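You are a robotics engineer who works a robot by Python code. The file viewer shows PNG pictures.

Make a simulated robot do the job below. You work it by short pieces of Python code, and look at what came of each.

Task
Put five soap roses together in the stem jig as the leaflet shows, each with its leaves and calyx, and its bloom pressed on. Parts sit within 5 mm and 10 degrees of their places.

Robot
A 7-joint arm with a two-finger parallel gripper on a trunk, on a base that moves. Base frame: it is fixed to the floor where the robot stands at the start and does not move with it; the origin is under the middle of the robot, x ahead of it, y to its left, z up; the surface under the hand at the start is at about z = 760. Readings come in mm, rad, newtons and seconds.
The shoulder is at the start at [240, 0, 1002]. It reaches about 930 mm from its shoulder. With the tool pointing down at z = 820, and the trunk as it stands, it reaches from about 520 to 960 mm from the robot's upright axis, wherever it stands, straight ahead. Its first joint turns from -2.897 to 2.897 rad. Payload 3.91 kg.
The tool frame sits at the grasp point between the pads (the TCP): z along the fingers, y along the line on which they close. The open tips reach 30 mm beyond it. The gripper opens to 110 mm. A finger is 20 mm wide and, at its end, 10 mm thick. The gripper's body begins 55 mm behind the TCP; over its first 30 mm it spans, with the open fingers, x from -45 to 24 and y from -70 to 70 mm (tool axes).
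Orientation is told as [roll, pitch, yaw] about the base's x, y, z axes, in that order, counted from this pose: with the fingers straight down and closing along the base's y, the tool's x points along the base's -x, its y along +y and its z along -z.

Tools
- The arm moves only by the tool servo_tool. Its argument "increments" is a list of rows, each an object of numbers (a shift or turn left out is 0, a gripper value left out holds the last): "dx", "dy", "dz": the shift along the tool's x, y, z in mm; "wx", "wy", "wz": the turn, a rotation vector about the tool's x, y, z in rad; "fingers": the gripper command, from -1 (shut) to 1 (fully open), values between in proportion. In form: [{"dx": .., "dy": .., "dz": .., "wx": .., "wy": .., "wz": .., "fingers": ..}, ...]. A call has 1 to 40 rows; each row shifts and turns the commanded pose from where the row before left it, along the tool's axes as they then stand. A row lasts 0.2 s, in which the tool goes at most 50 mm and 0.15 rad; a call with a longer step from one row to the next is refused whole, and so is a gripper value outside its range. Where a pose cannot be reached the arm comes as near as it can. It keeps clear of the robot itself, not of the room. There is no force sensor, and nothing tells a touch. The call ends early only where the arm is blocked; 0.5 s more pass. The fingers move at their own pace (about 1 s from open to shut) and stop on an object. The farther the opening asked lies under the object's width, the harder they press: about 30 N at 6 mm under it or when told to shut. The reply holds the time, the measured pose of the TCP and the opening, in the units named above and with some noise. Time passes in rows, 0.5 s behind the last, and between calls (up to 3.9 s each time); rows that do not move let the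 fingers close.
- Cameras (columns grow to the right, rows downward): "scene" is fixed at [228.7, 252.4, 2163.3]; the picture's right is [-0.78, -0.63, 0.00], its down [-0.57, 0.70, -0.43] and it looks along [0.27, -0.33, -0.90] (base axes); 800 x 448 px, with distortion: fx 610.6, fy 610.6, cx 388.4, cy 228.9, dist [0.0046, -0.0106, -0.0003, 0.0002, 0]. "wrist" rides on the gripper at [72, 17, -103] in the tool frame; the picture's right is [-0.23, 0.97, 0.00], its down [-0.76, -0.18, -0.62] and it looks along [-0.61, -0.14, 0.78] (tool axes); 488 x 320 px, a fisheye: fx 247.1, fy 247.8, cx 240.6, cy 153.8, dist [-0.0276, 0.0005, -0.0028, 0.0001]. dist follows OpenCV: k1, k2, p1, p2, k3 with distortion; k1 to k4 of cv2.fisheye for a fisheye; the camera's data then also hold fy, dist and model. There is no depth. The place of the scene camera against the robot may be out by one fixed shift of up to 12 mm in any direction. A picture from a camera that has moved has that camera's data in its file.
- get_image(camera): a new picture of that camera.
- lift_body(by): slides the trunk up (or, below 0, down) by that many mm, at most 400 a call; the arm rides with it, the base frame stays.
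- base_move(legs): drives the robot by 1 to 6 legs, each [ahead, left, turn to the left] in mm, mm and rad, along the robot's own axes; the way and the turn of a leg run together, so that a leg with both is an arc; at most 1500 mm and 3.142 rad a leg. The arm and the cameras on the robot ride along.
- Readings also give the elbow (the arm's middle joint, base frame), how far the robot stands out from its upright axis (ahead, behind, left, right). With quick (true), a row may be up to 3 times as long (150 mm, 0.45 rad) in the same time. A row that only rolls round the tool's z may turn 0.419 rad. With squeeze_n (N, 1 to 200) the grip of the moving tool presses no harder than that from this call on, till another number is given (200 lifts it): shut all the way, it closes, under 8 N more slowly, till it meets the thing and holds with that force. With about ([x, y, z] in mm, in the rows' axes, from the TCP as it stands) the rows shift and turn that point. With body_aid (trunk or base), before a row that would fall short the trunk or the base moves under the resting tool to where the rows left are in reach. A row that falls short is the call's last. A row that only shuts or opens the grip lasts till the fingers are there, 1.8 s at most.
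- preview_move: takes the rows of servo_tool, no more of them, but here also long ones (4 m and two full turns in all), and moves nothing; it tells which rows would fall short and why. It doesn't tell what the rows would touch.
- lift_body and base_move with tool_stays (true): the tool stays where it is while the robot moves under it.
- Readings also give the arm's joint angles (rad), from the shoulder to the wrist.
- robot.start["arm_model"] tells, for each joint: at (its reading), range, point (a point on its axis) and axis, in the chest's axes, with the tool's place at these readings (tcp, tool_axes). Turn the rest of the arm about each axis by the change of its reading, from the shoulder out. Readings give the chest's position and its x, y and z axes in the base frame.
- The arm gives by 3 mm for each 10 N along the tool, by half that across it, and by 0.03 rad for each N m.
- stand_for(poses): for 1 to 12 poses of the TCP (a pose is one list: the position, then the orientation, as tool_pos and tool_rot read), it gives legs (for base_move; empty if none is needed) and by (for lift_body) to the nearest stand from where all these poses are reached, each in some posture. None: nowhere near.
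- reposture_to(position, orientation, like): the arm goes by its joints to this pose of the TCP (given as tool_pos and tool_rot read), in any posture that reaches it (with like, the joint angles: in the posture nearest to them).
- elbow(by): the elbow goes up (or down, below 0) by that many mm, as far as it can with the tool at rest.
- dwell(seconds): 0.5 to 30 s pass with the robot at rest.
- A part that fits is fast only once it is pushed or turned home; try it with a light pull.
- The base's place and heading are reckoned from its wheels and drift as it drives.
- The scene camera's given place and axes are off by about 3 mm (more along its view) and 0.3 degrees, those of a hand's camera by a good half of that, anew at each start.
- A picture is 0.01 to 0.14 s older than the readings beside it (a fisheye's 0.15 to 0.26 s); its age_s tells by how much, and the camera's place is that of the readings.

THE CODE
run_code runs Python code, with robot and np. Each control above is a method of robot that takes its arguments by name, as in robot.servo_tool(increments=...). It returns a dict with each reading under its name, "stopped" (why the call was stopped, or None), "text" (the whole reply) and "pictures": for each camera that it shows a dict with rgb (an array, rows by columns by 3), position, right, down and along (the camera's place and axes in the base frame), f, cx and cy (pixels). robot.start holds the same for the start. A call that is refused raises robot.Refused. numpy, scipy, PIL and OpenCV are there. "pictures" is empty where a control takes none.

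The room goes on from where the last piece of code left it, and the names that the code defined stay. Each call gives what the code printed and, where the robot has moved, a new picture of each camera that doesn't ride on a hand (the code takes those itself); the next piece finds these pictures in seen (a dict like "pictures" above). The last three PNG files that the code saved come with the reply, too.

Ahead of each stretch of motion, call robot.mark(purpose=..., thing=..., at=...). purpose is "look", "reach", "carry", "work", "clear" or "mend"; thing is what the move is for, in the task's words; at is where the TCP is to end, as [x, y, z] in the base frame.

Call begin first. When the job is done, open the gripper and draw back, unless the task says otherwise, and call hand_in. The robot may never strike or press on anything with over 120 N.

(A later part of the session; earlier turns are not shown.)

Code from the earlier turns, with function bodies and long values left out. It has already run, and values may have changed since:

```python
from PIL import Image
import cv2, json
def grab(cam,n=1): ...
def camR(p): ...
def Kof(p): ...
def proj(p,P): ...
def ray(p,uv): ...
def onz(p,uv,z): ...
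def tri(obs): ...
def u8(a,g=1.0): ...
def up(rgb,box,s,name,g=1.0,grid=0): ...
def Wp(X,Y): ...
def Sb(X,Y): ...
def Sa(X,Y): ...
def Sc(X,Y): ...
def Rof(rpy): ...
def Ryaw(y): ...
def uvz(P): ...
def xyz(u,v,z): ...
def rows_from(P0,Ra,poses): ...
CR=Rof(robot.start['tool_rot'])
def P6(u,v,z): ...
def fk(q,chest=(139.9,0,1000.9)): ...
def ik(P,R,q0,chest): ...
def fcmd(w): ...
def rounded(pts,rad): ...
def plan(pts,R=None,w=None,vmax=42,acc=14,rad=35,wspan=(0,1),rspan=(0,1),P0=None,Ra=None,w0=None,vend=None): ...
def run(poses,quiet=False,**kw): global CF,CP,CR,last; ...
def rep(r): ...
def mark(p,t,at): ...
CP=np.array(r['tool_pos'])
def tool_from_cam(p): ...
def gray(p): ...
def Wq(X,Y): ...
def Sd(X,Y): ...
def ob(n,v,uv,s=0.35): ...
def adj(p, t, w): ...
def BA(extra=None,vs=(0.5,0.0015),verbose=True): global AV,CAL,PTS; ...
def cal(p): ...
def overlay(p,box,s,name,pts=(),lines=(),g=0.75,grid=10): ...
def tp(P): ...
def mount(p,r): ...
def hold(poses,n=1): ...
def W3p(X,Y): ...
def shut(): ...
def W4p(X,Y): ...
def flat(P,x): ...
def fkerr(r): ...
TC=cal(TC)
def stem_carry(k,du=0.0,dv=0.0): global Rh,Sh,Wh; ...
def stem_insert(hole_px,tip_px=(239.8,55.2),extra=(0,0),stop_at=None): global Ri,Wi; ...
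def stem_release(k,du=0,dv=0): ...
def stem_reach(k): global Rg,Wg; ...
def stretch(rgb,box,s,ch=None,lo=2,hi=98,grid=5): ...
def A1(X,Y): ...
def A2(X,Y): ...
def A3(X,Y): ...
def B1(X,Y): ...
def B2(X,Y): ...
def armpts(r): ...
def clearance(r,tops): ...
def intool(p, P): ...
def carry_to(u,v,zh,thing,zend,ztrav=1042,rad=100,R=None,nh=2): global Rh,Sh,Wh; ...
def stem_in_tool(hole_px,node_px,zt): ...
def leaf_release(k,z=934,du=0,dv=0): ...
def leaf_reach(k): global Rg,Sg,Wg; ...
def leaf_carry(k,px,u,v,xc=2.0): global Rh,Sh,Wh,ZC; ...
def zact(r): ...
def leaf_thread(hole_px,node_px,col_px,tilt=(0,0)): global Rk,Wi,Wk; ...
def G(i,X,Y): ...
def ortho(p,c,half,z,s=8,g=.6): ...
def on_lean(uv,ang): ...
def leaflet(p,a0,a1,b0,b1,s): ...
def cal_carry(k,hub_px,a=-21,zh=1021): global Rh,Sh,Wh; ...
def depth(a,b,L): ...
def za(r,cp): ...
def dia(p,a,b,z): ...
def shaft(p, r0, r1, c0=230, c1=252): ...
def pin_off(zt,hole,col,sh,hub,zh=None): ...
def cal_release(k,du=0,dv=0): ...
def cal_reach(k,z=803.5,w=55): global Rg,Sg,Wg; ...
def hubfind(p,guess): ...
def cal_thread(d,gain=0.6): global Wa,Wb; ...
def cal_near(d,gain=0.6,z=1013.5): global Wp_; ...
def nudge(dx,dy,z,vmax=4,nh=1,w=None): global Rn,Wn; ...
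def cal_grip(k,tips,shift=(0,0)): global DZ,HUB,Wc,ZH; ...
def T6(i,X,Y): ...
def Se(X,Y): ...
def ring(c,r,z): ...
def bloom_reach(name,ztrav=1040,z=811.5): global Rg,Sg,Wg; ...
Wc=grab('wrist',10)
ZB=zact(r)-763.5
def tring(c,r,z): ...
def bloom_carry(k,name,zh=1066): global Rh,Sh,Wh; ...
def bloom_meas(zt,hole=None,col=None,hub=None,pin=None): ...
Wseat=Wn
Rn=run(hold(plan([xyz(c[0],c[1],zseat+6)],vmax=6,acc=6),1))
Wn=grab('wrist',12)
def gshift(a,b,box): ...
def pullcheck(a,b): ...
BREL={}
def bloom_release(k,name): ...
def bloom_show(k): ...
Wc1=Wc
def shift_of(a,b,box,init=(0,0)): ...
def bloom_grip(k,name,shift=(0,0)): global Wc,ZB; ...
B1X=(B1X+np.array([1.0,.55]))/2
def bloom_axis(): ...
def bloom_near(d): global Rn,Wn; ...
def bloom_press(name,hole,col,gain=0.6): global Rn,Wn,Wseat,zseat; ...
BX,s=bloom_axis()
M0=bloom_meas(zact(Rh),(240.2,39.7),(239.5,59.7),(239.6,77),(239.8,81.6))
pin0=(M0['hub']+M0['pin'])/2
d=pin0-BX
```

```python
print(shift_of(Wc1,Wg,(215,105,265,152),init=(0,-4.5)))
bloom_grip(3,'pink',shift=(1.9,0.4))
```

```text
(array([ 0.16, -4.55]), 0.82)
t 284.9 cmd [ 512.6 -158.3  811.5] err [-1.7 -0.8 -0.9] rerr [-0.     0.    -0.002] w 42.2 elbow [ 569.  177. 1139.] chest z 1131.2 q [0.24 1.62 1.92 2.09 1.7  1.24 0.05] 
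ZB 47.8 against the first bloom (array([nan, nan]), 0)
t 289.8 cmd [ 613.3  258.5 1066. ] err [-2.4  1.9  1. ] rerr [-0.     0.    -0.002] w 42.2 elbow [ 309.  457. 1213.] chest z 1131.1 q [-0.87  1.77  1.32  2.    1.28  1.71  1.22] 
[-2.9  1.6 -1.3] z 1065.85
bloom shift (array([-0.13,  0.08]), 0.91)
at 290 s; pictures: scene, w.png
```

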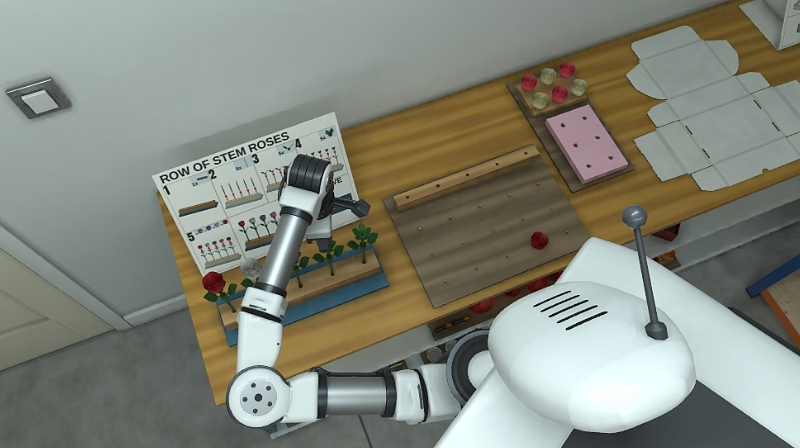

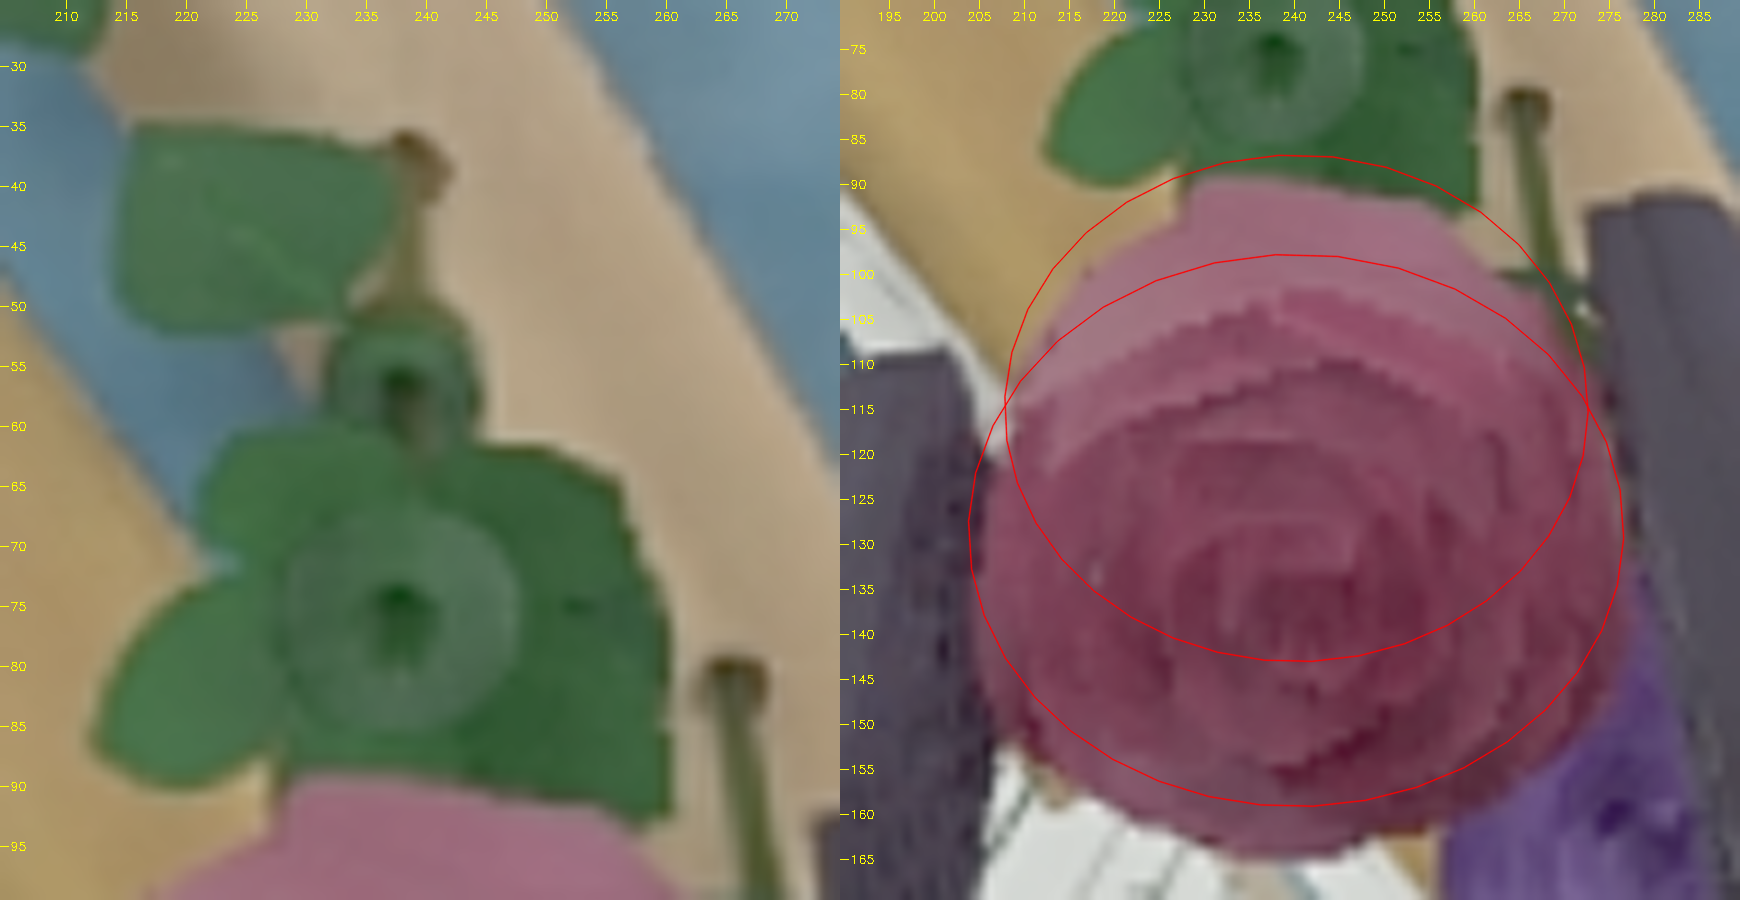

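```python
for ini in [(0,3),(0.5,3.5),(0,4)]:
    print(shift_of(Wc1,Wh,(215,105,265,152),init=ini), shift_of(Wg,Wh,(215,100,265,147),init=(ini[0],ini[1]+4.5)))
print(B1X,BX)
M0=bloom_meas(zact(Rh),(238.7,38.6),(238.0,57.6),(238.0,76.0),(238.0,80.2))
Image.fromarray(np.hstack([up(p['rgb'],(195,75,285,175),7,None,g=0.55,grid=5) for p in (Wc1,Wh)])).save('w.png')
```

```text
(array([0.81, 4.49]), 0.72) (array([0.68, 9.05]), 0.76)
(array([0.81, 4.48]), 0.72) (array([0.69, 9.05]), 0.76)
(array([0.81, 4.5 ]), 0.72) (array([0.69, 9.05]), 0.76)
[1.615808   0.65349338] [0.70724522 0.69545845]
{'hole': [3.3, -1.1], 'col': [3.5, -1.1], 'hub': [2.2, -0.9], 'pin': [1.9, -0.9]}
at 290 s; pictures: w.png
```

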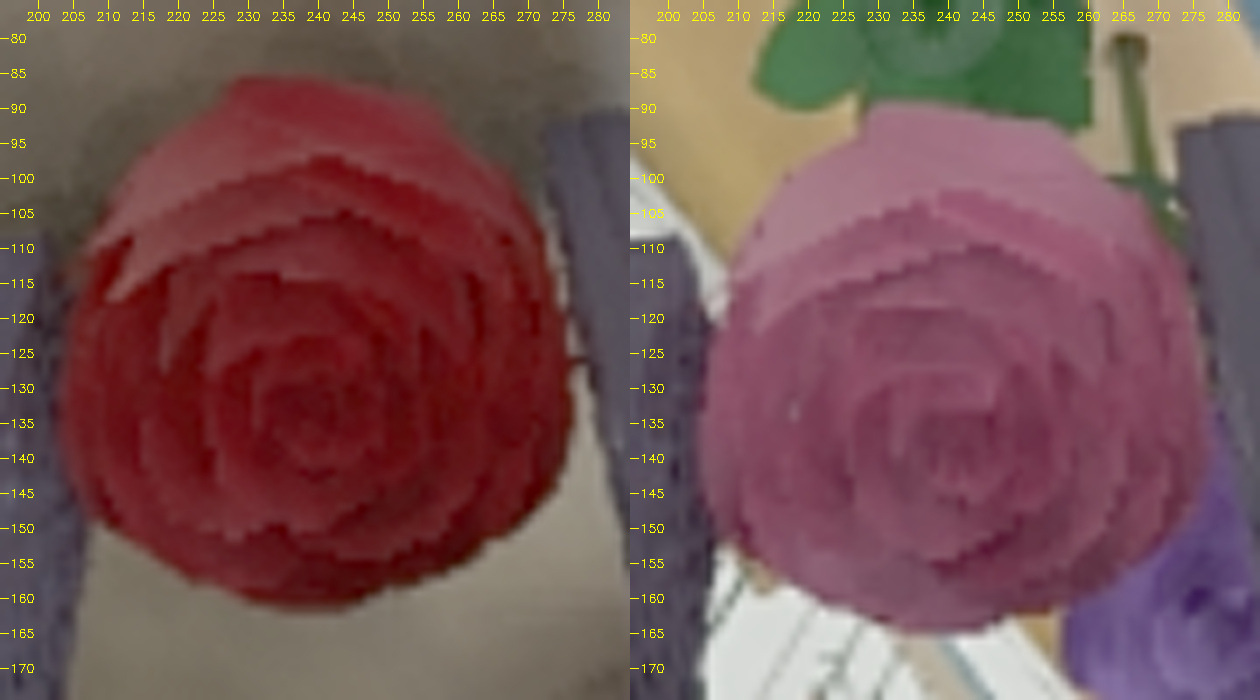

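```python
s=np.array([0.7,4.1]); p1=np.array([240.,128])
BX=B1X+(onz(TC,p1+s,ZB-34)-onz(TC,p1,48.25-34))[:2]*[1,.5]
pin0=(M0['hub']+M0['pin'])/2; d=pin0-BX; print(BX,pin0,d, 'err now',fkerr(Rh), CR[:2,:2])
# reading error in tool axes
e=Rh['tool_pos']-CP; print('pos err tool',CR.T@e)
```

```text
[-0.93169503  0.55870457] [ 2.0458585 -0.9223379] [ 2.97755354 -1.48104247] err now [-2.9  1.6 -1.3] [[-0.73070605 -0.68269222]
 [-0.68269222  0.73070605]]
pos err tool [-1.07481842  2.88446915 -1.        ]
at 290 s; pictures: none, as the robot has not moved
```

```python
bloom_near(np.array([2.1,0.1])); print('pos err tool',CR.T@(Rn['tool_pos']-CP))
```

```text
t 291.5 cmd [ 612.6  256.5 1026.8] err [-1.6  0.6 -2.1] rerr [-0.     0.    -0.002] w 42.2 elbow [ 313.  459. 1192.] chest z 1131.1 q [-0.87  1.72  1.4   2.04  1.36  1.66  1.2 ] 
fk [-1.5  0.7 -2.8] z 1024.4
pos err tool [-0.0989519   1.68945994  2.15      ]
at 291 s; pictures: scene, w.png
```

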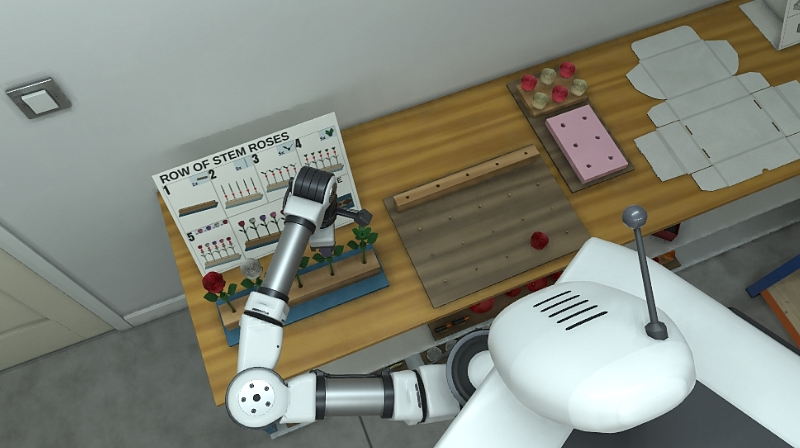

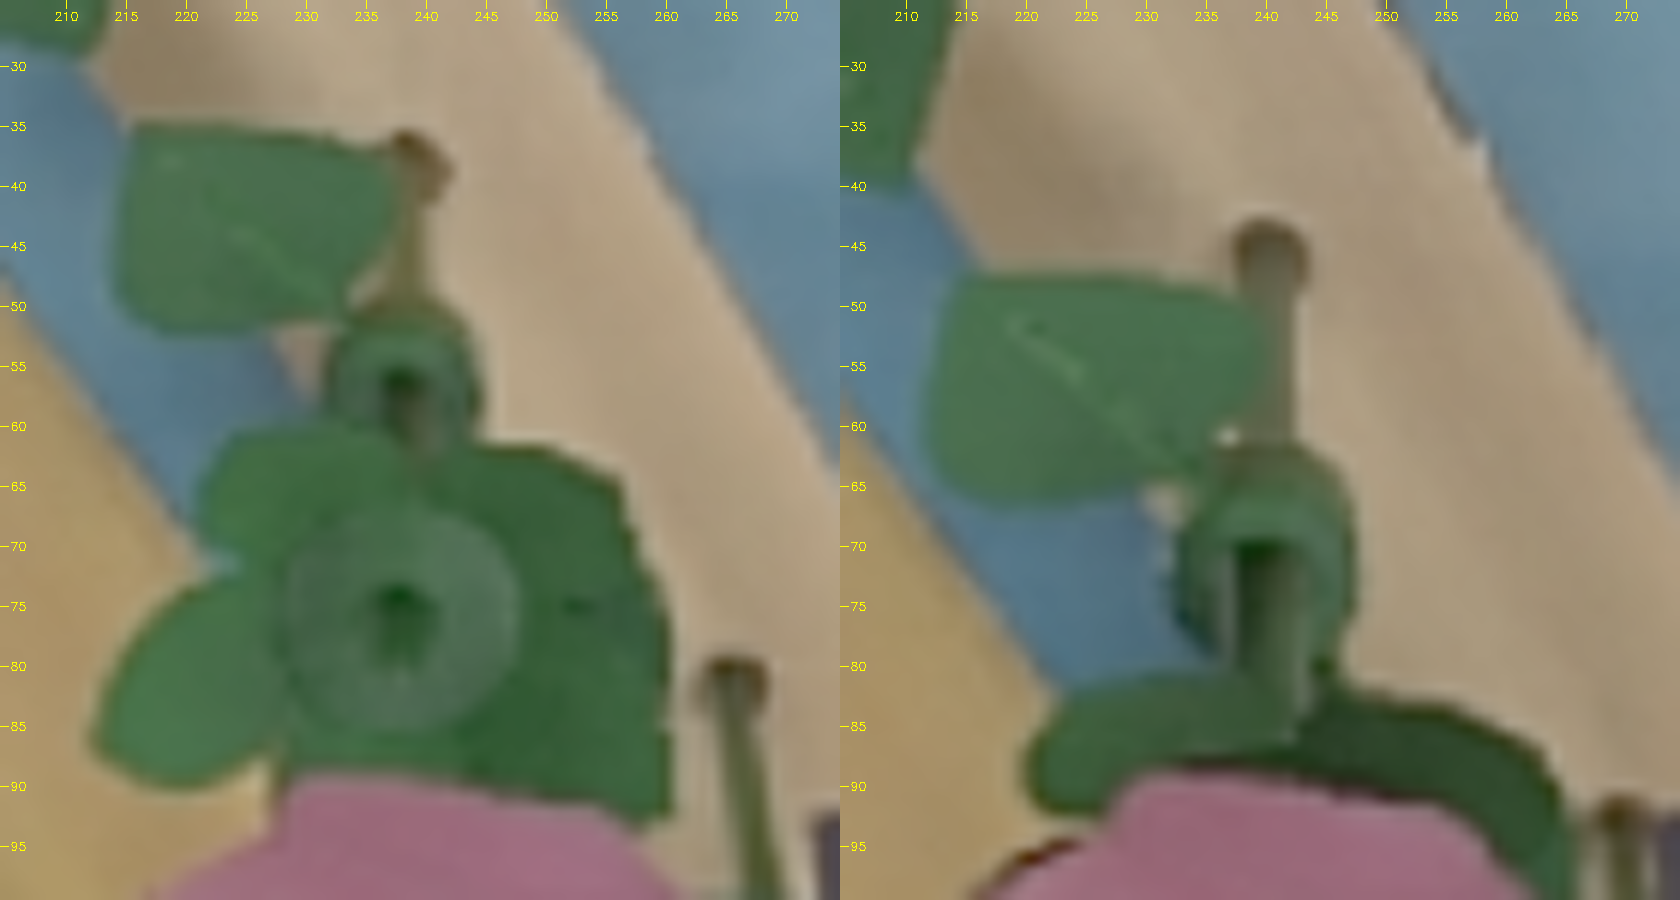

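```python
bloom_press('pink',(240.3,46.0),(239.9,72.0))
```

```text
{'hole': [1.2, 0.8], 'col': [1.2, 0.5]}
d [0.76 0.21]
t 292.6 cmd [ 612.3  256.1 1015.8] err [-1.3  0.9 -0.5] rerr [ 0.    -0.     0.001] w 42.2 elbow [ 312.  457. 1188.] chest z 1131.1 q [-0.87  1.71  1.42  2.05  1.37  1.64  1.2 ] 
fk [-1.5  0.8 -1. ] z 1015.1
bottom 967.2 (array([-0.19,  0.07]), 0.91)
t 293.7 cmd [ 612.3  256.1 1004.4] err [-0.4 -0.6  8.7] rerr [ 0.004 -0.001  0.002] w 42.2 elbow [ 314.  459. 1188.] chest z 1132.8 q [-0.87  1.71  1.42  2.05  1.38  1.64  1.19] 
fk [-0.7 -0.8  8.5] z 1012.9
seat 965.1 (array([-0.2 ,  0.23]), 0.9)
t 294.7 cmd [ 612.3  256.1 1020.4] err [ 0.6  1.3 -0.7] rerr [-0.     0.    -0.002] w 42.2 elbow [ 316.  458. 1188.] chest z 1133.2 q [-0.87  1.72  1.41  2.04  1.37  1.65  1.2 ] 
lifted 7.1
leaf (array([ 0.66, -0.66]), 0.99) collar (array([ 0.12, -0.63]), 0.98) sepal (array([-0.18, -1.28]), 0.98) jig hole (array([ 0.27, -0.33]), 0.99)
at 295 s; pictures: scene, w.png
```

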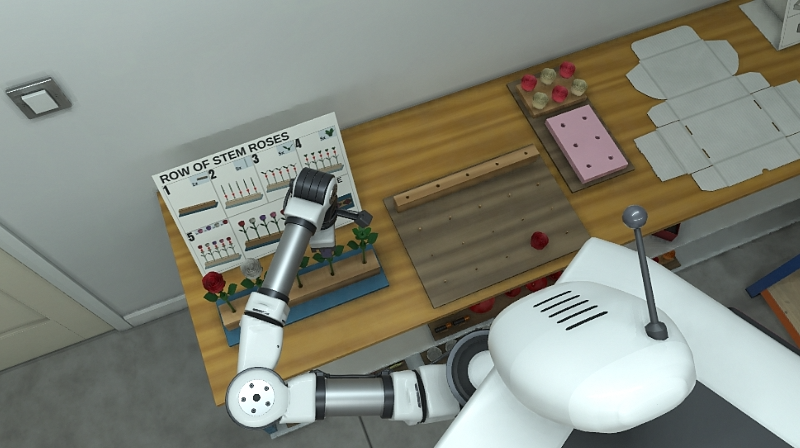

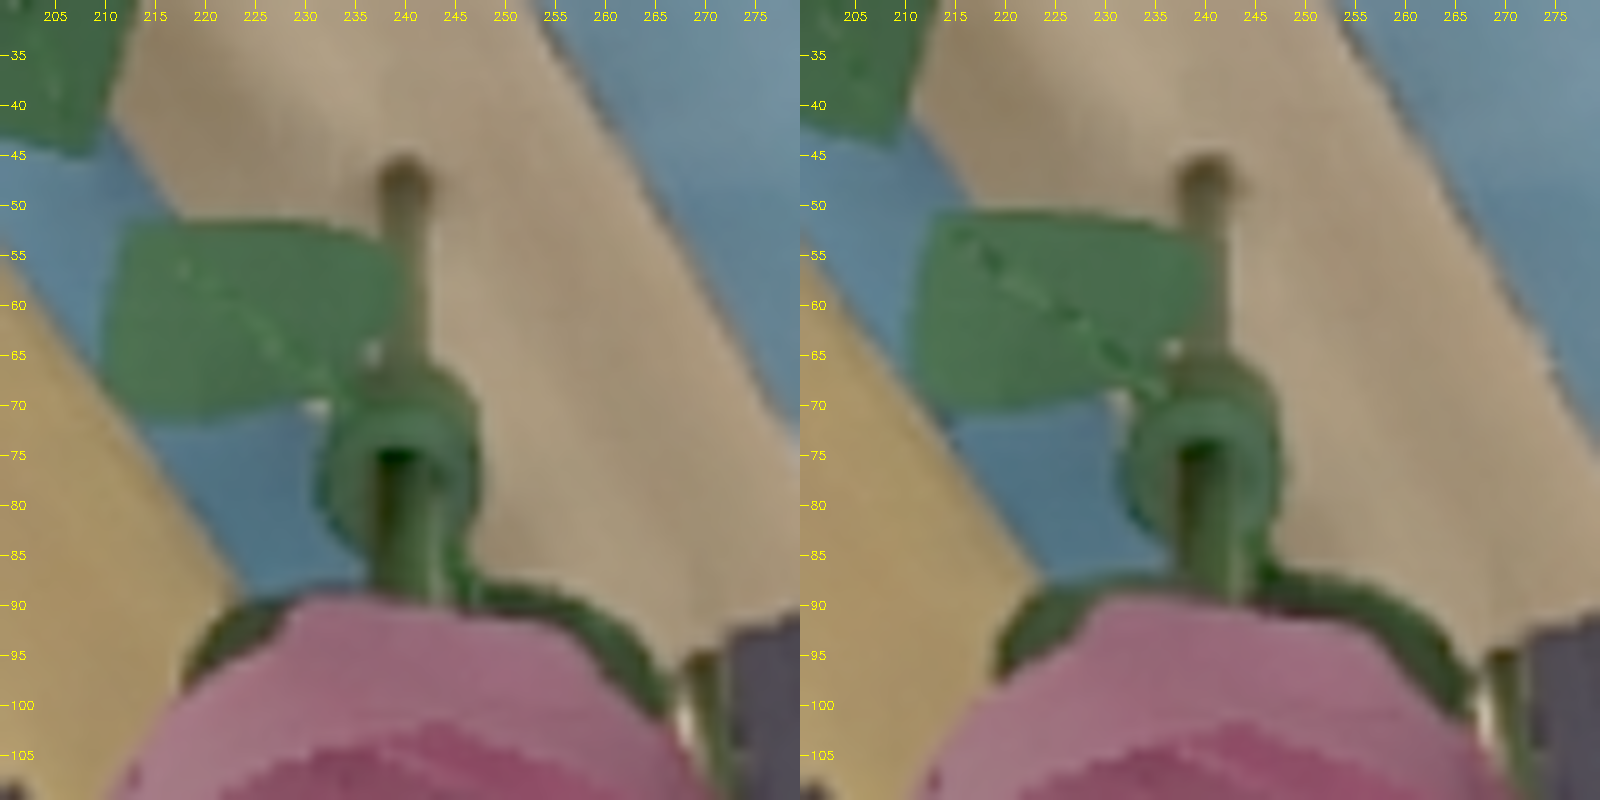

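```python
from scipy.optimize import least_squares
from scipy.ndimage import map_coordinates, gaussian_filter
def hpimg(p):
    I=np.log(p['rgb'].astype(float).sum(2)+10); return gaussian_filter(I,.7)-gaussian_filter(I,3)
def bloomfit(ref,p,zt=10.0,c=(1.6,.65),R=17):
    g=np.mgrid[-R:R+.1:.5,-R:R+.1:.5].reshape(2,-1).T; g=g[np.hypot(*g.T)<R]
    P=np.c_[g+c,np.full(len(g),zt)]
    a=map_coordinates(hpimg(ref),proj(TC,P)[:,::-1].T,order=1); a=(a-a.mean())/a.std(); I=hpimg(p)
    def res(x):
        cs,sn=np.cos(x[3]),np.sin(x[3]); Q=np.c_[g@np.array([[cs,sn],[-sn,cs]])+c+x[:2],np.full(len(g),zt+x[2])]
        b=map_coordinates(I,proj(TC,Q)[:,::-1].T,order=1); b=(b-b.mean())/b.std(); return a-b
    best=None
    for dx in (-3,-1.5,0,1.5,3):
        for dy in (-3,0,3):
            r=least_squares(res,[dx,dy,0,0],x_scale=[1,1,1,.05],diff_step=None,jac='3-point')
            if best is None or r.cost<best.cost: best=r
    return best.x.round(2), round(1-best.cost/len(g),2)
for k in BREL:
    x,cc=bloomfit(Wc1,BREL[k][0]); z=BREL[k][1]['tool_pos'][2]
    print(k,x,cc,'bottom z',round(z-48.25-x[2],1))
for n_,p in (('pink gripped',Wc),('pink hover',Wh),('pink seat',Wseat),('pink lifted',Wn)):
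    print(n_,bloomfit(Wc1,p),bloomfit(Wc,p))
Image.fromarray(np.hstack([up(BREL[k][0]['rgb'],(195,35,285,170),6,None,g=0.55,grid=10) for k in BREL])).save('w.png')
```

```text
0 [-0.67  1.34 -1.45 -0.01] 0.83 bottom z 966.2
1 [-1.2  -0.36 -2.95 -0.01] 0.78 bottom z 965.6
2 [ 2.14 -2.51 -1.92  0.02] 0.63 bottom z 967.3
pink gripped (array([-2.82, -0.05, -0.11, -0.01]), np.float64(0.84)) (array([0., 0., 0., 0.]), np.float64(1.0))
pink hover (array([-2.9 , -0.07,  0.02, -0.02]), np.float64(0.75)) (array([-0.13, -0.06,  0.22,  0.01]), np.float64(0.9))
pink seat (array([-2.89, -0.13, -0.17, -0.01]), np.float64(0.77)) (array([-0.13, -0.1 ,  0.11,  0.01]), np.float64(0.88))
pink lifted (array([-2.82, -0.05, -0.4 , -0.02]), np.float64(0.74)) (array([-0.22, -0.07,  0.12,  0.01]), np.float64(0.83))
at 295 s; pictures: w.png
```

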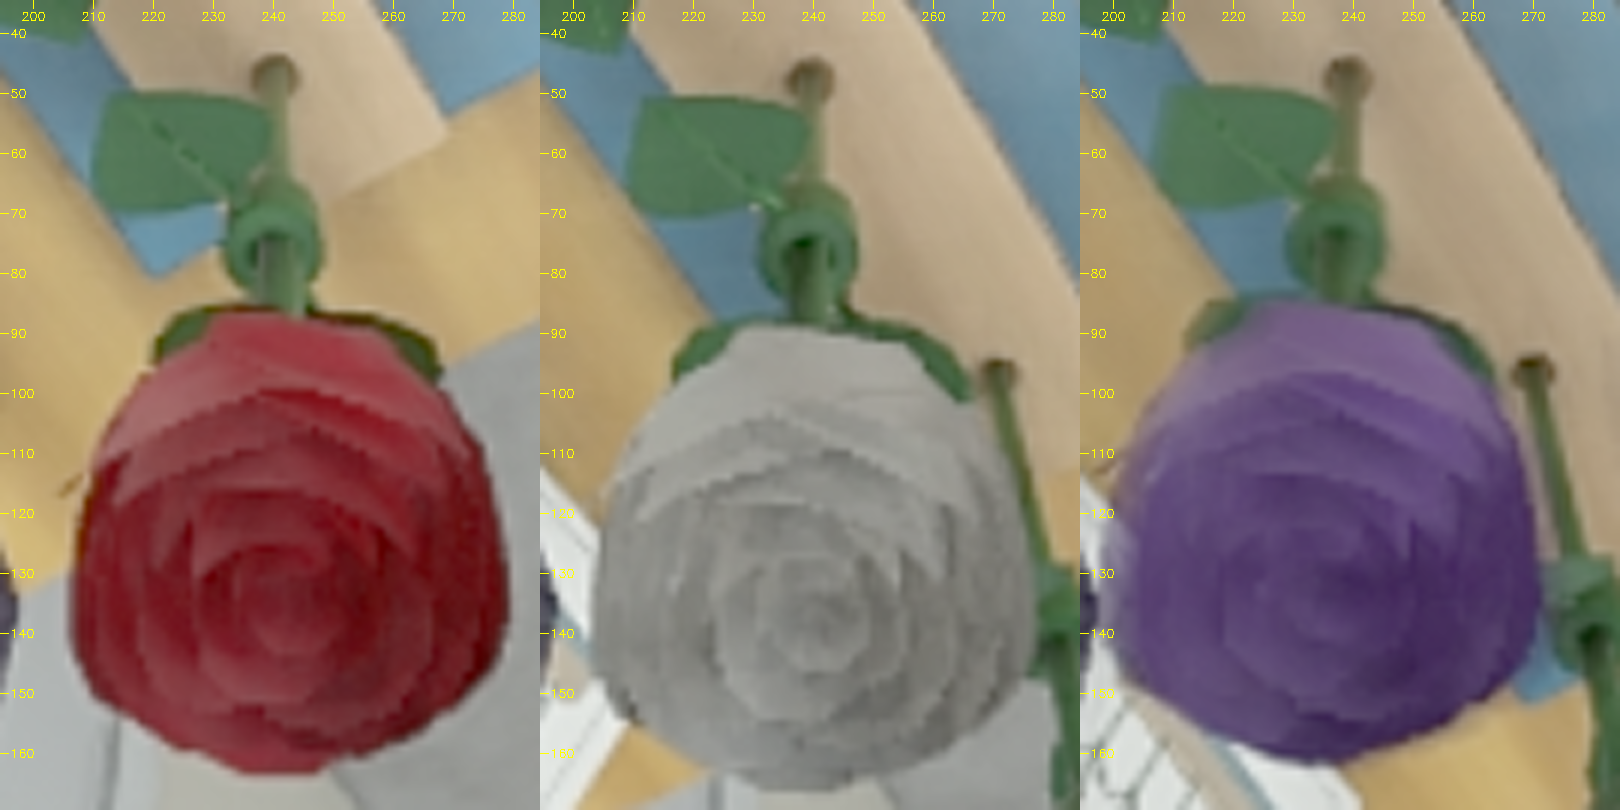

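```python
bloom_release(3,'pink'); bloom_reach('red2',ztrav=1064); bloom_show(3)
print(bloomfit(Wc1,Wg), bloomfit(Wc1,BREL[3][0]), 'err tool',CR.T@(Rg['tool_pos']-CP))
```

```text
t 295.5 cmd [ 612.3  256.1 1010.4] err [0.5 0.6 3.1] rerr [ 0.001 -0.003 -0.   ] w 42.2 elbow [ 314.  456. 1191.] chest z 1133.6 q [-0.87  1.71  1.42  2.05  1.38  1.64  1.2 ] 
set down at 1.3
t 296.3 cmd [ 612.3  256.1 1012.1] err [-1.1  0.6 -0.8] rerr [-0.001 -0.003 -0.   ] w 60.3 elbow [ 313.  458. 1188.] chest z 1133.2 q [-0.87  1.71  1.42  2.05  1.38  1.63  1.19] 
t 301.1 cmd [ 514.8 -241.1  811.5] err [1.6 0.9 0.3] rerr [-0.001  0.001  0.002] w 60.3 elbow [ 571.   96. 1131.] chest z 1131.2 q [0.46 1.6  1.9  1.87 1.64 1.25 0.05] 
[ 2.1 -0.8 -1. ] [434. 360. 290. 227. 178.]
(array([-0.1 ,  2.45,  0.97, -0.01]), np.float64(0.83)) (array([-3.16, -0.83, -1.83,  0.  ]), np.float64(0.82)) err tool [-1.33910779 -1.29463898 -0.3       ]
at 301 s; pictures: scene, w.png
```

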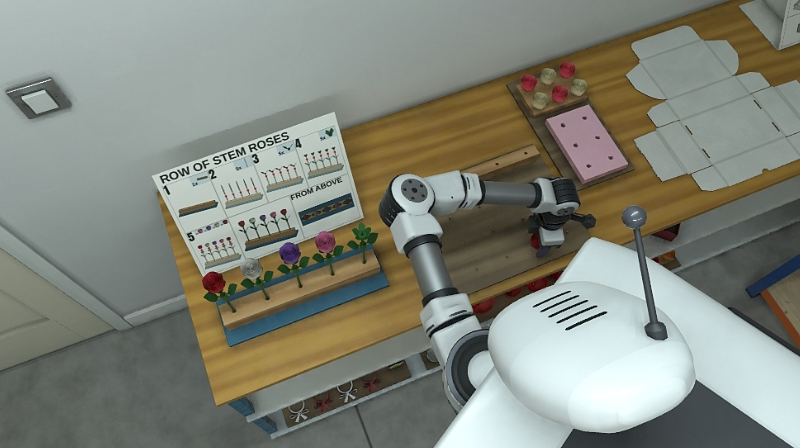

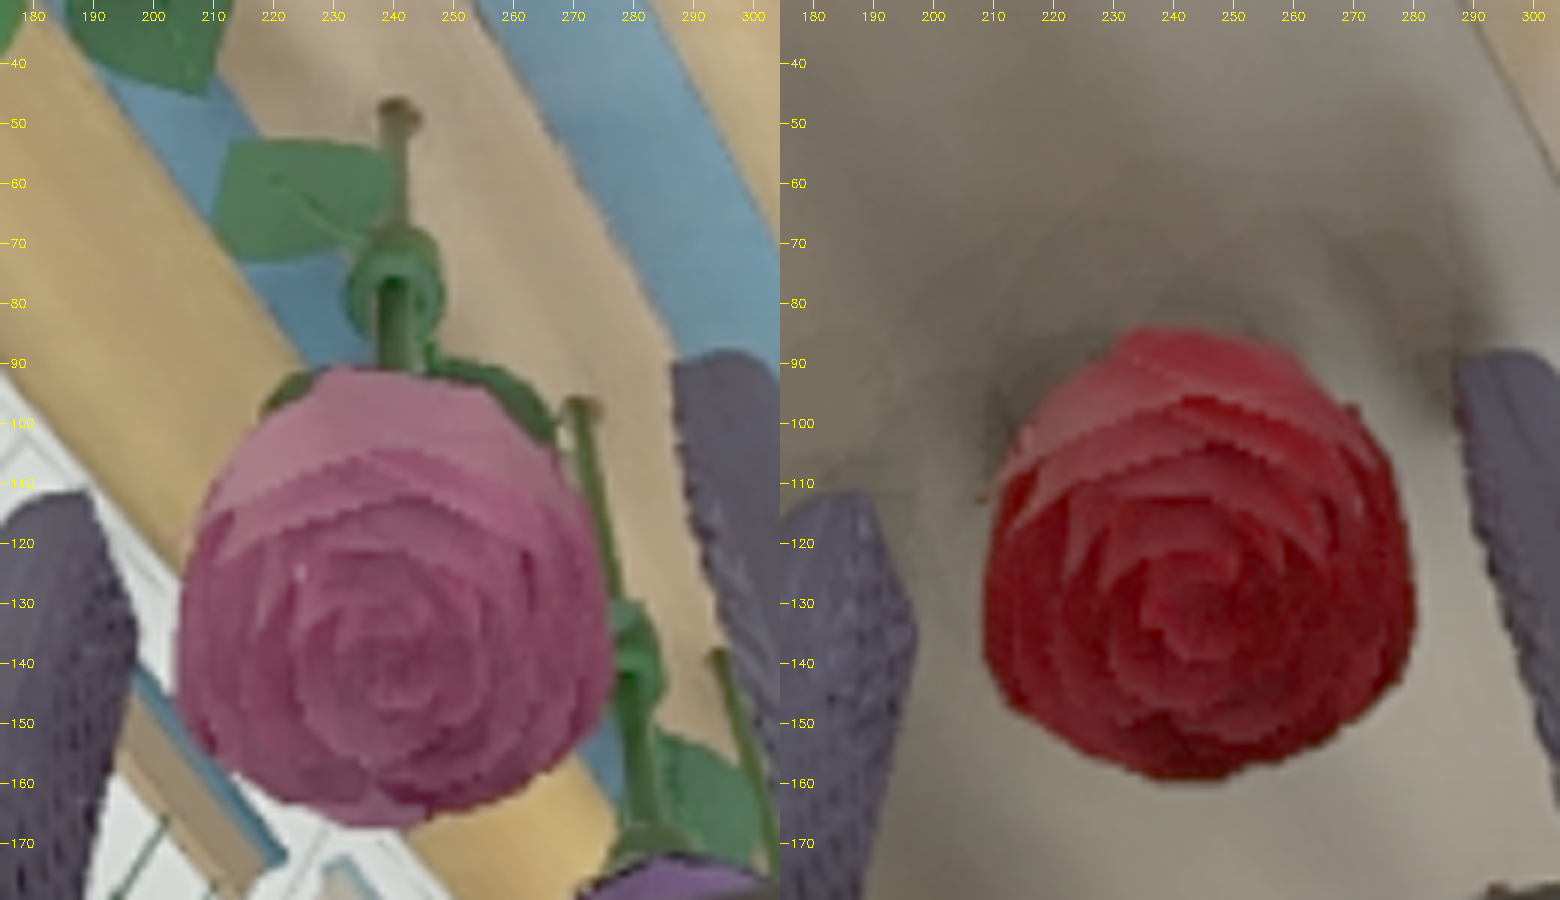

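```python
bloom_grip(4,'red',shift=(0,1.0))
print(bloomfit(Wc1,Wh), shift_of(Wc1,Wh,(215,105,265,152)), 'err tool',CR.T@(Rh['tool_pos']-CP))
```

```text
t 303.2 cmd [ 513.9 -240.8  811.5] err [ 1.5  0.1 -0.8] rerr [-0.001  0.001  0.002] w 42.0 elbow [ 572.   98. 1131.] chest z 1131.2 q [0.46 1.6  1.9  1.87 1.64 1.25 0.05] 
ZB 47.1 against the first bloom (array([-0.26, -0.12]), 0.86)
t 308.1 cmd [ 615.1  176.6 1066. ] err [-1.3  0.4 -1.2] rerr [-0.001  0.001  0.002] w 42.0 elbow [ 367.  435. 1203.] chest z 1131.2 q [-0.7   1.75  1.3   2.06  1.28  1.72  0.98] 
[-0.5 -0.4 -3. ] z 1063.9
bloom shift (array([-0.1 ,  0.13]), 0.85)
(array([ 0.64,  0.02, -1.02,  0.01]), np.float64(0.87)) (array([-0.3 , -0.01]), 0.87) err tool [0.01054406 1.37182489 1.2       ]
at 308 s; pictures: scene, w.png
```

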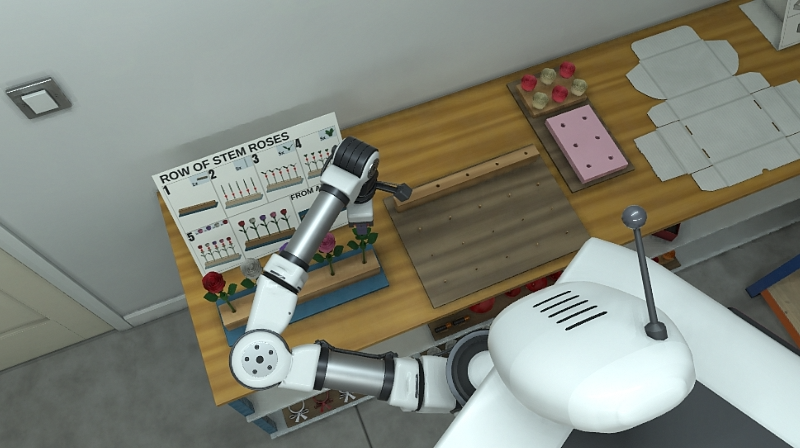

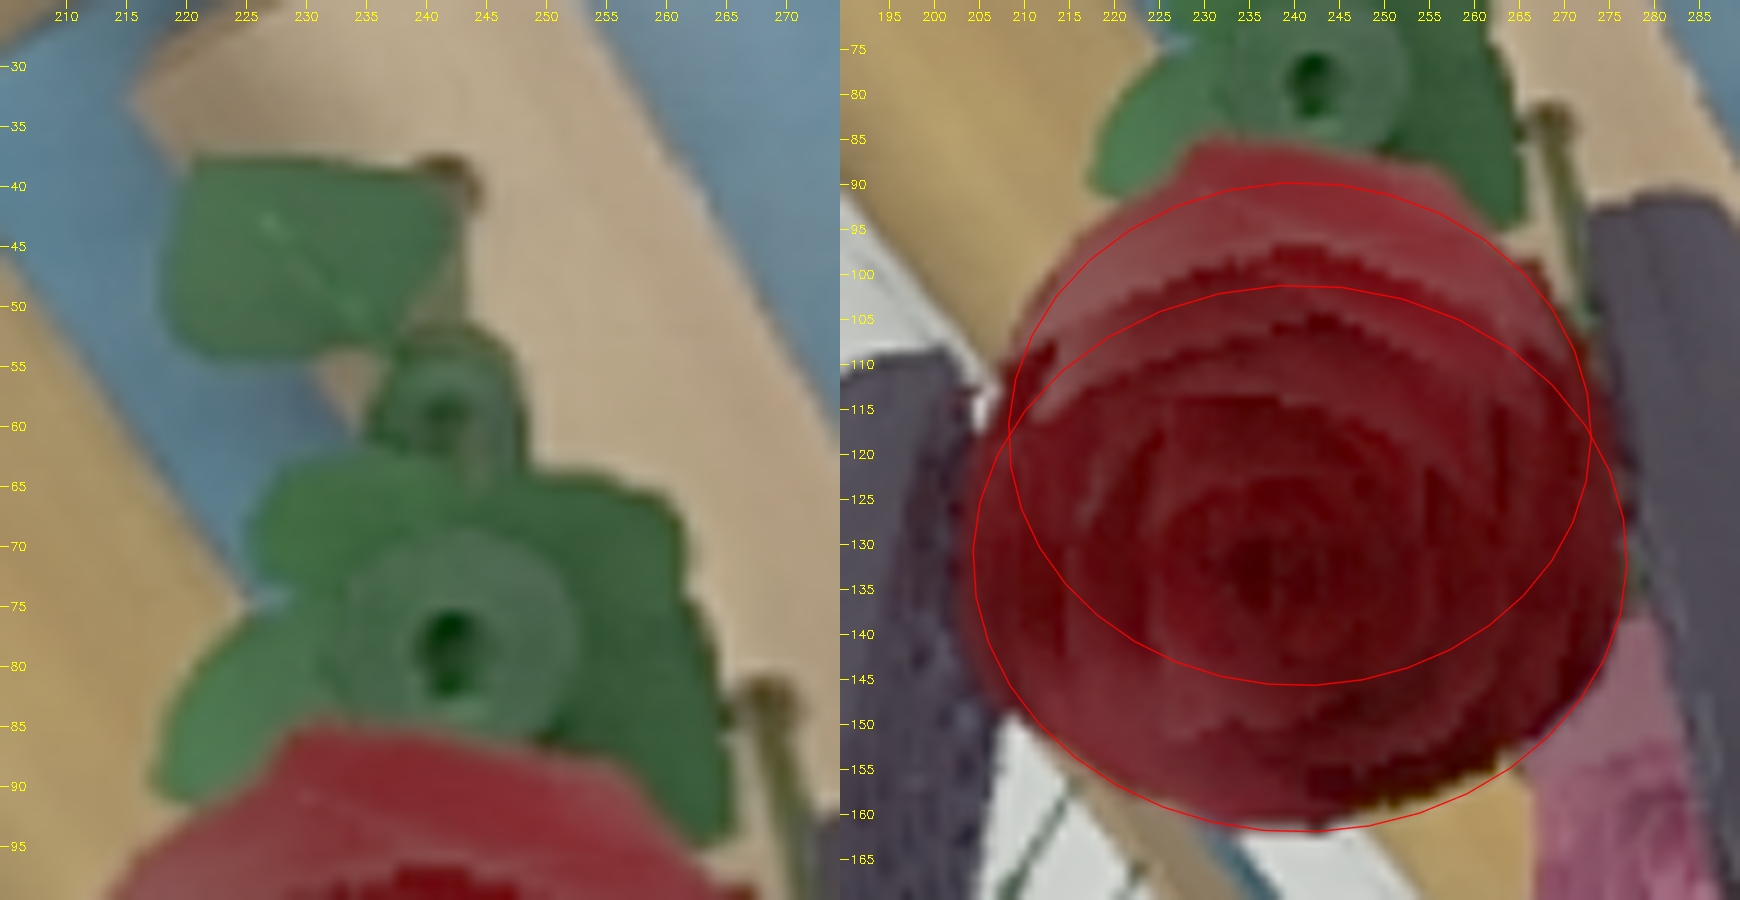

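```python
BX,s=bloom_axis(); M0=bloom_meas(zact(Rh),(241.7,40.4),(241.8,60.0),(242.3,78.3),(242.0,83.3)); pin0=(M0['hub']+M0['pin'])/2; d=pin0-BX; print(BX,pin0,d)
```

```text
{'hole': [-0.0, 2.5], 'col': [0.5, 2.3], 'hub': [0.0, 2.3], 'pin': [-0.8, 1.8]}
[2.37229678 0.65715926] [-0.41005835  2.07288884] [-2.78235513  1.41572958]
at 308 s; pictures: none, as the robot has not moved
```

```python
bloom_near(np.array([-2.3,1.5])); print('pos err tool',CR.T@(Rn['tool_pos']-CP))
```

```text
t 309.6 cmd [ 614.4  179.2 1026.1] err [-0.7  1.5 -1.8] rerr [-0.001  0.001  0.002] w 42.0 elbow [ 365.  435. 1188.] chest z 1131.2 q [-0.71  1.7   1.37  2.09  1.36  1.68  0.98] 
fk [ 0.5  0.2 -2. ] z 1024.2
pos err tool [-1.18454055  1.12257807  1.8       ]
at 310 s; pictures: scene, w.png
```

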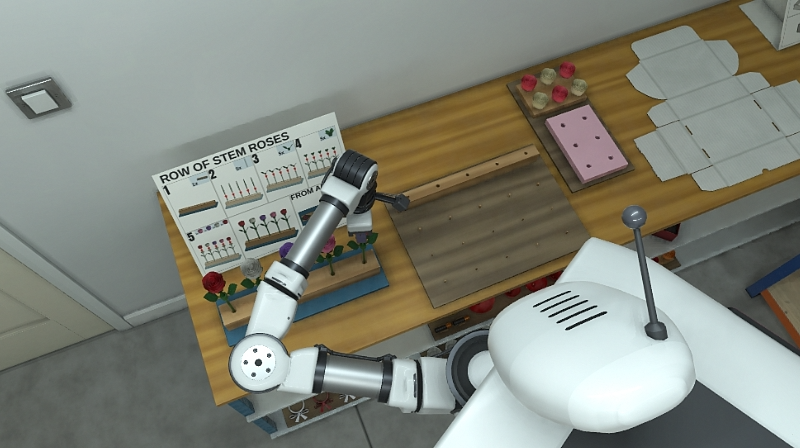

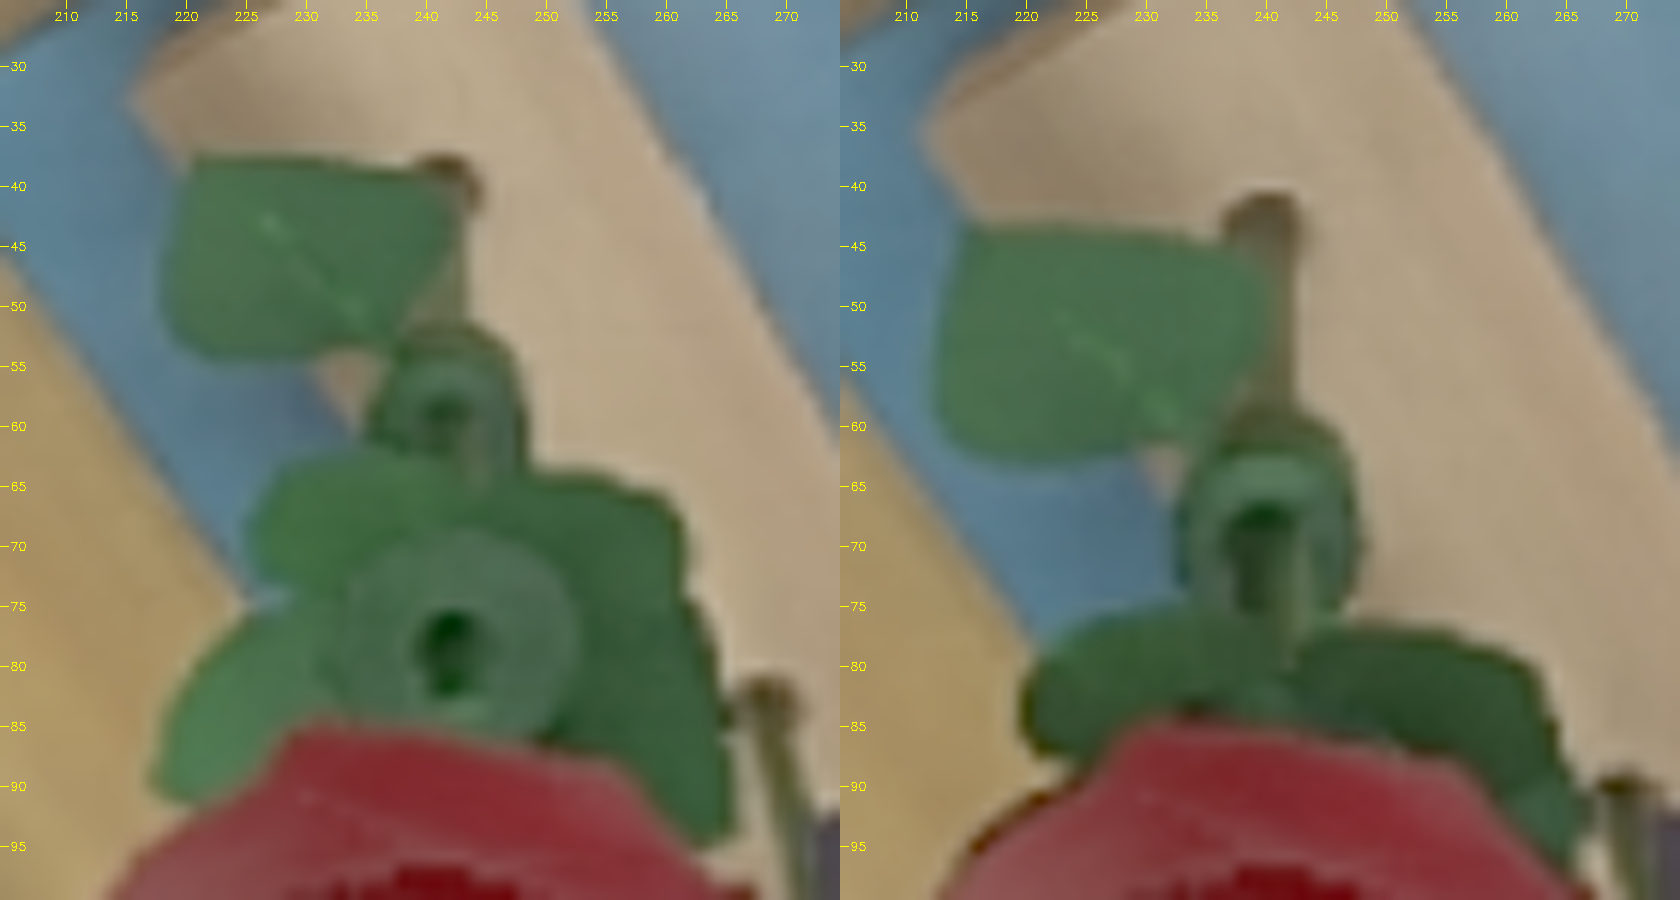

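```python
bloom_press('red',(239.9,43.6),(240.0,69.2))
```

```text
{'hole': [4.6, 1.0], 'col': [3.9, 1.2]}
d [0.96 0.23]
t 310.7 cmd [ 614.1  178.7 1015.1] err [-1.   1.6  0.3] rerr [-0.003 -0.     0.002] w 42.0 elbow [ 365.  438. 1179.] chest z 1131.2 q [-0.72  1.69  1.39  2.1   1.38  1.66  0.98] 
fk [0.5 1.  0.2] z 1015.4
bottom 968.2 (array([-0.13,  0.11]), 0.85)
t 311.9 cmd [ 614.1  178.7 1003.6] err [0.8 0.  9.1] rerr [-0.004 -0.003  0.001] w 42.0 elbow [ 364.  440. 1180.] chest z 1132.1 q [-0.71  1.68  1.4   2.1   1.39  1.66  0.98] 
fk [0.5 1.2 9.2] z 1012.8
seat 965.6 (array([-0.09,  0.11]), 0.86)
t 312.8 cmd [ 614.1  178.7 1020.3] err [-2.7 -0.4 -0.1] rerr [-0.002 -0.     0.001] w 42.0 elbow [ 364.  437. 1185.] chest z 1131.6 q [-0.72  1.7   1.38  2.1   1.36  1.67  0.98] 
lifted 7.4
leaf (array([ 0.39, -0.93]), 0.99) collar (array([-0.87, -0.95]), 0.98) sepal (array([ 0.28, -1.86]), 0.99) jig hole (array([-0.87,  0.04]), 0.99)
at 313 s; pictures: scene, w.png
```

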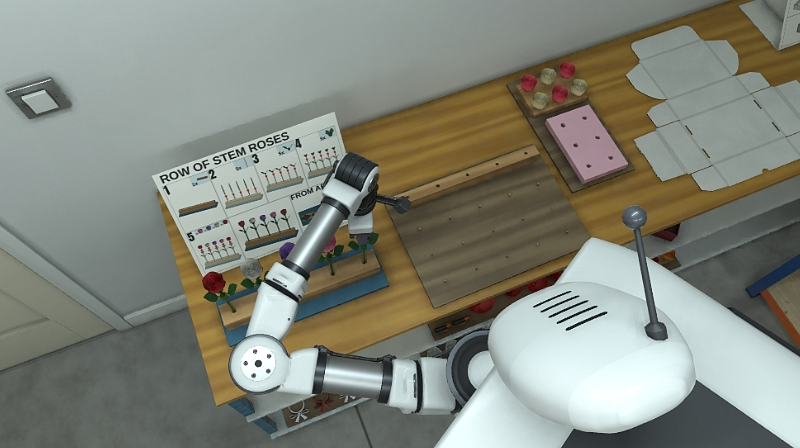

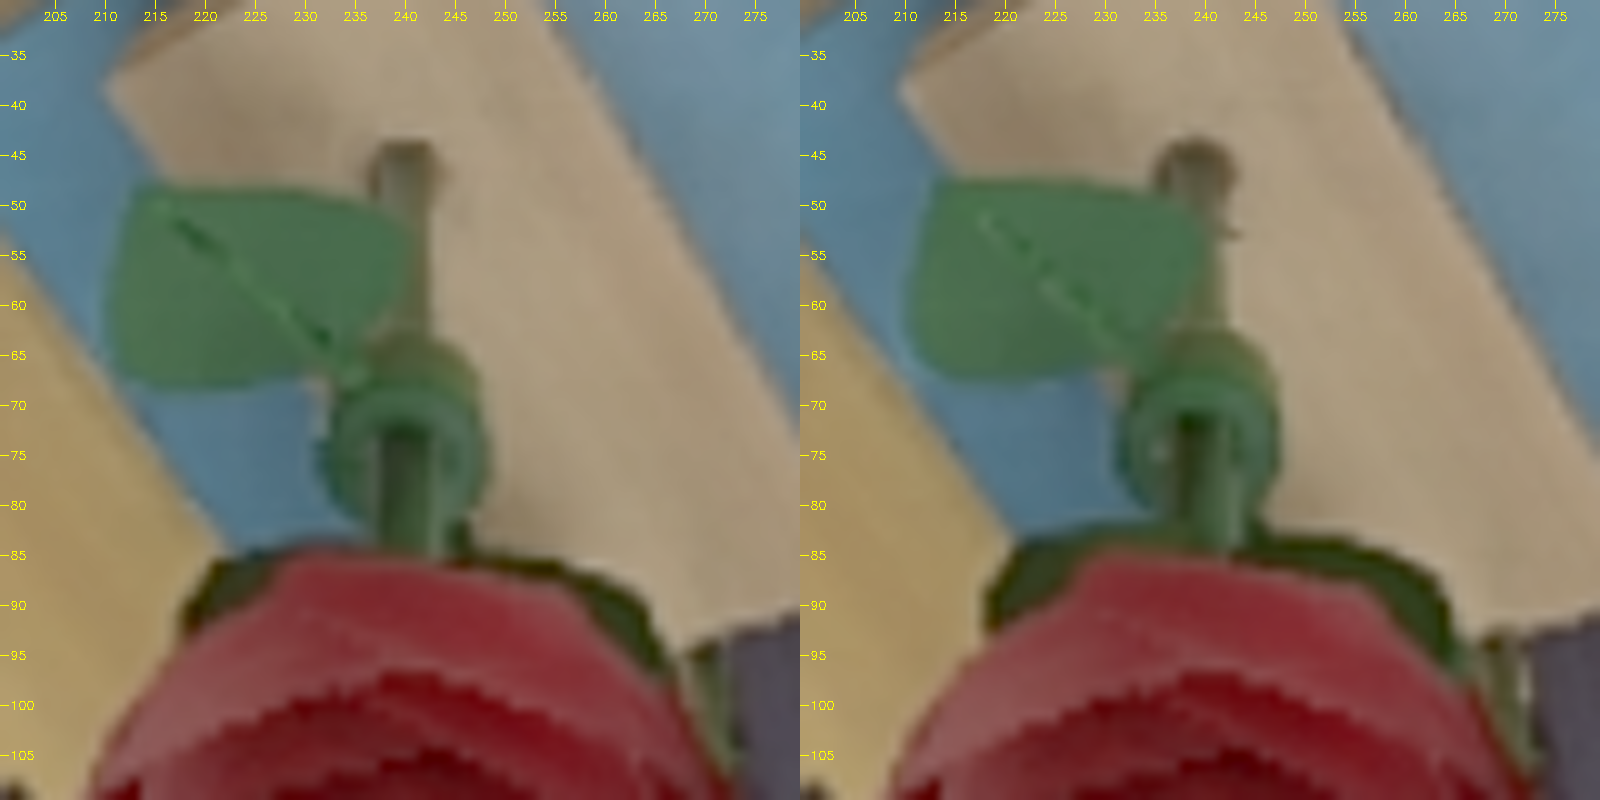

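```python
Wn2=grab('wrist',24)
A,B=Wseat,Wn2
def g_(p): 
    x=p['rgb'].astype(float); return (x/ x.mean((0,1)))**.6
a,b=g_(A),g_(B)
box=(190,25,300,175)
def crop(x,s=7): 
    x0,y0,x1,y1=box; return cv2.resize(x[y0:y1,x0:x1].astype(np.float32),None,fx=s,fy=s,interpolation=cv2.INTER_CUBIC)
D=np.clip(128+crop(b-a)*350,0,255).astype(np.uint8)
Image.fromarray(np.hstack([np.clip(crop(b)*150,0,255).astype(np.uint8),D])).save('d.png')
box=(0,0,488,320)
Image.fromarray(np.vstack([np.clip(crop(b,2.5)*150,0,255).astype(np.uint8),np.clip(128+crop(b-a,2.5)*350,0,255).astype(np.uint8)])).save('e.png')
```

```text
at 313 s; pictures: d.png, e.png
```

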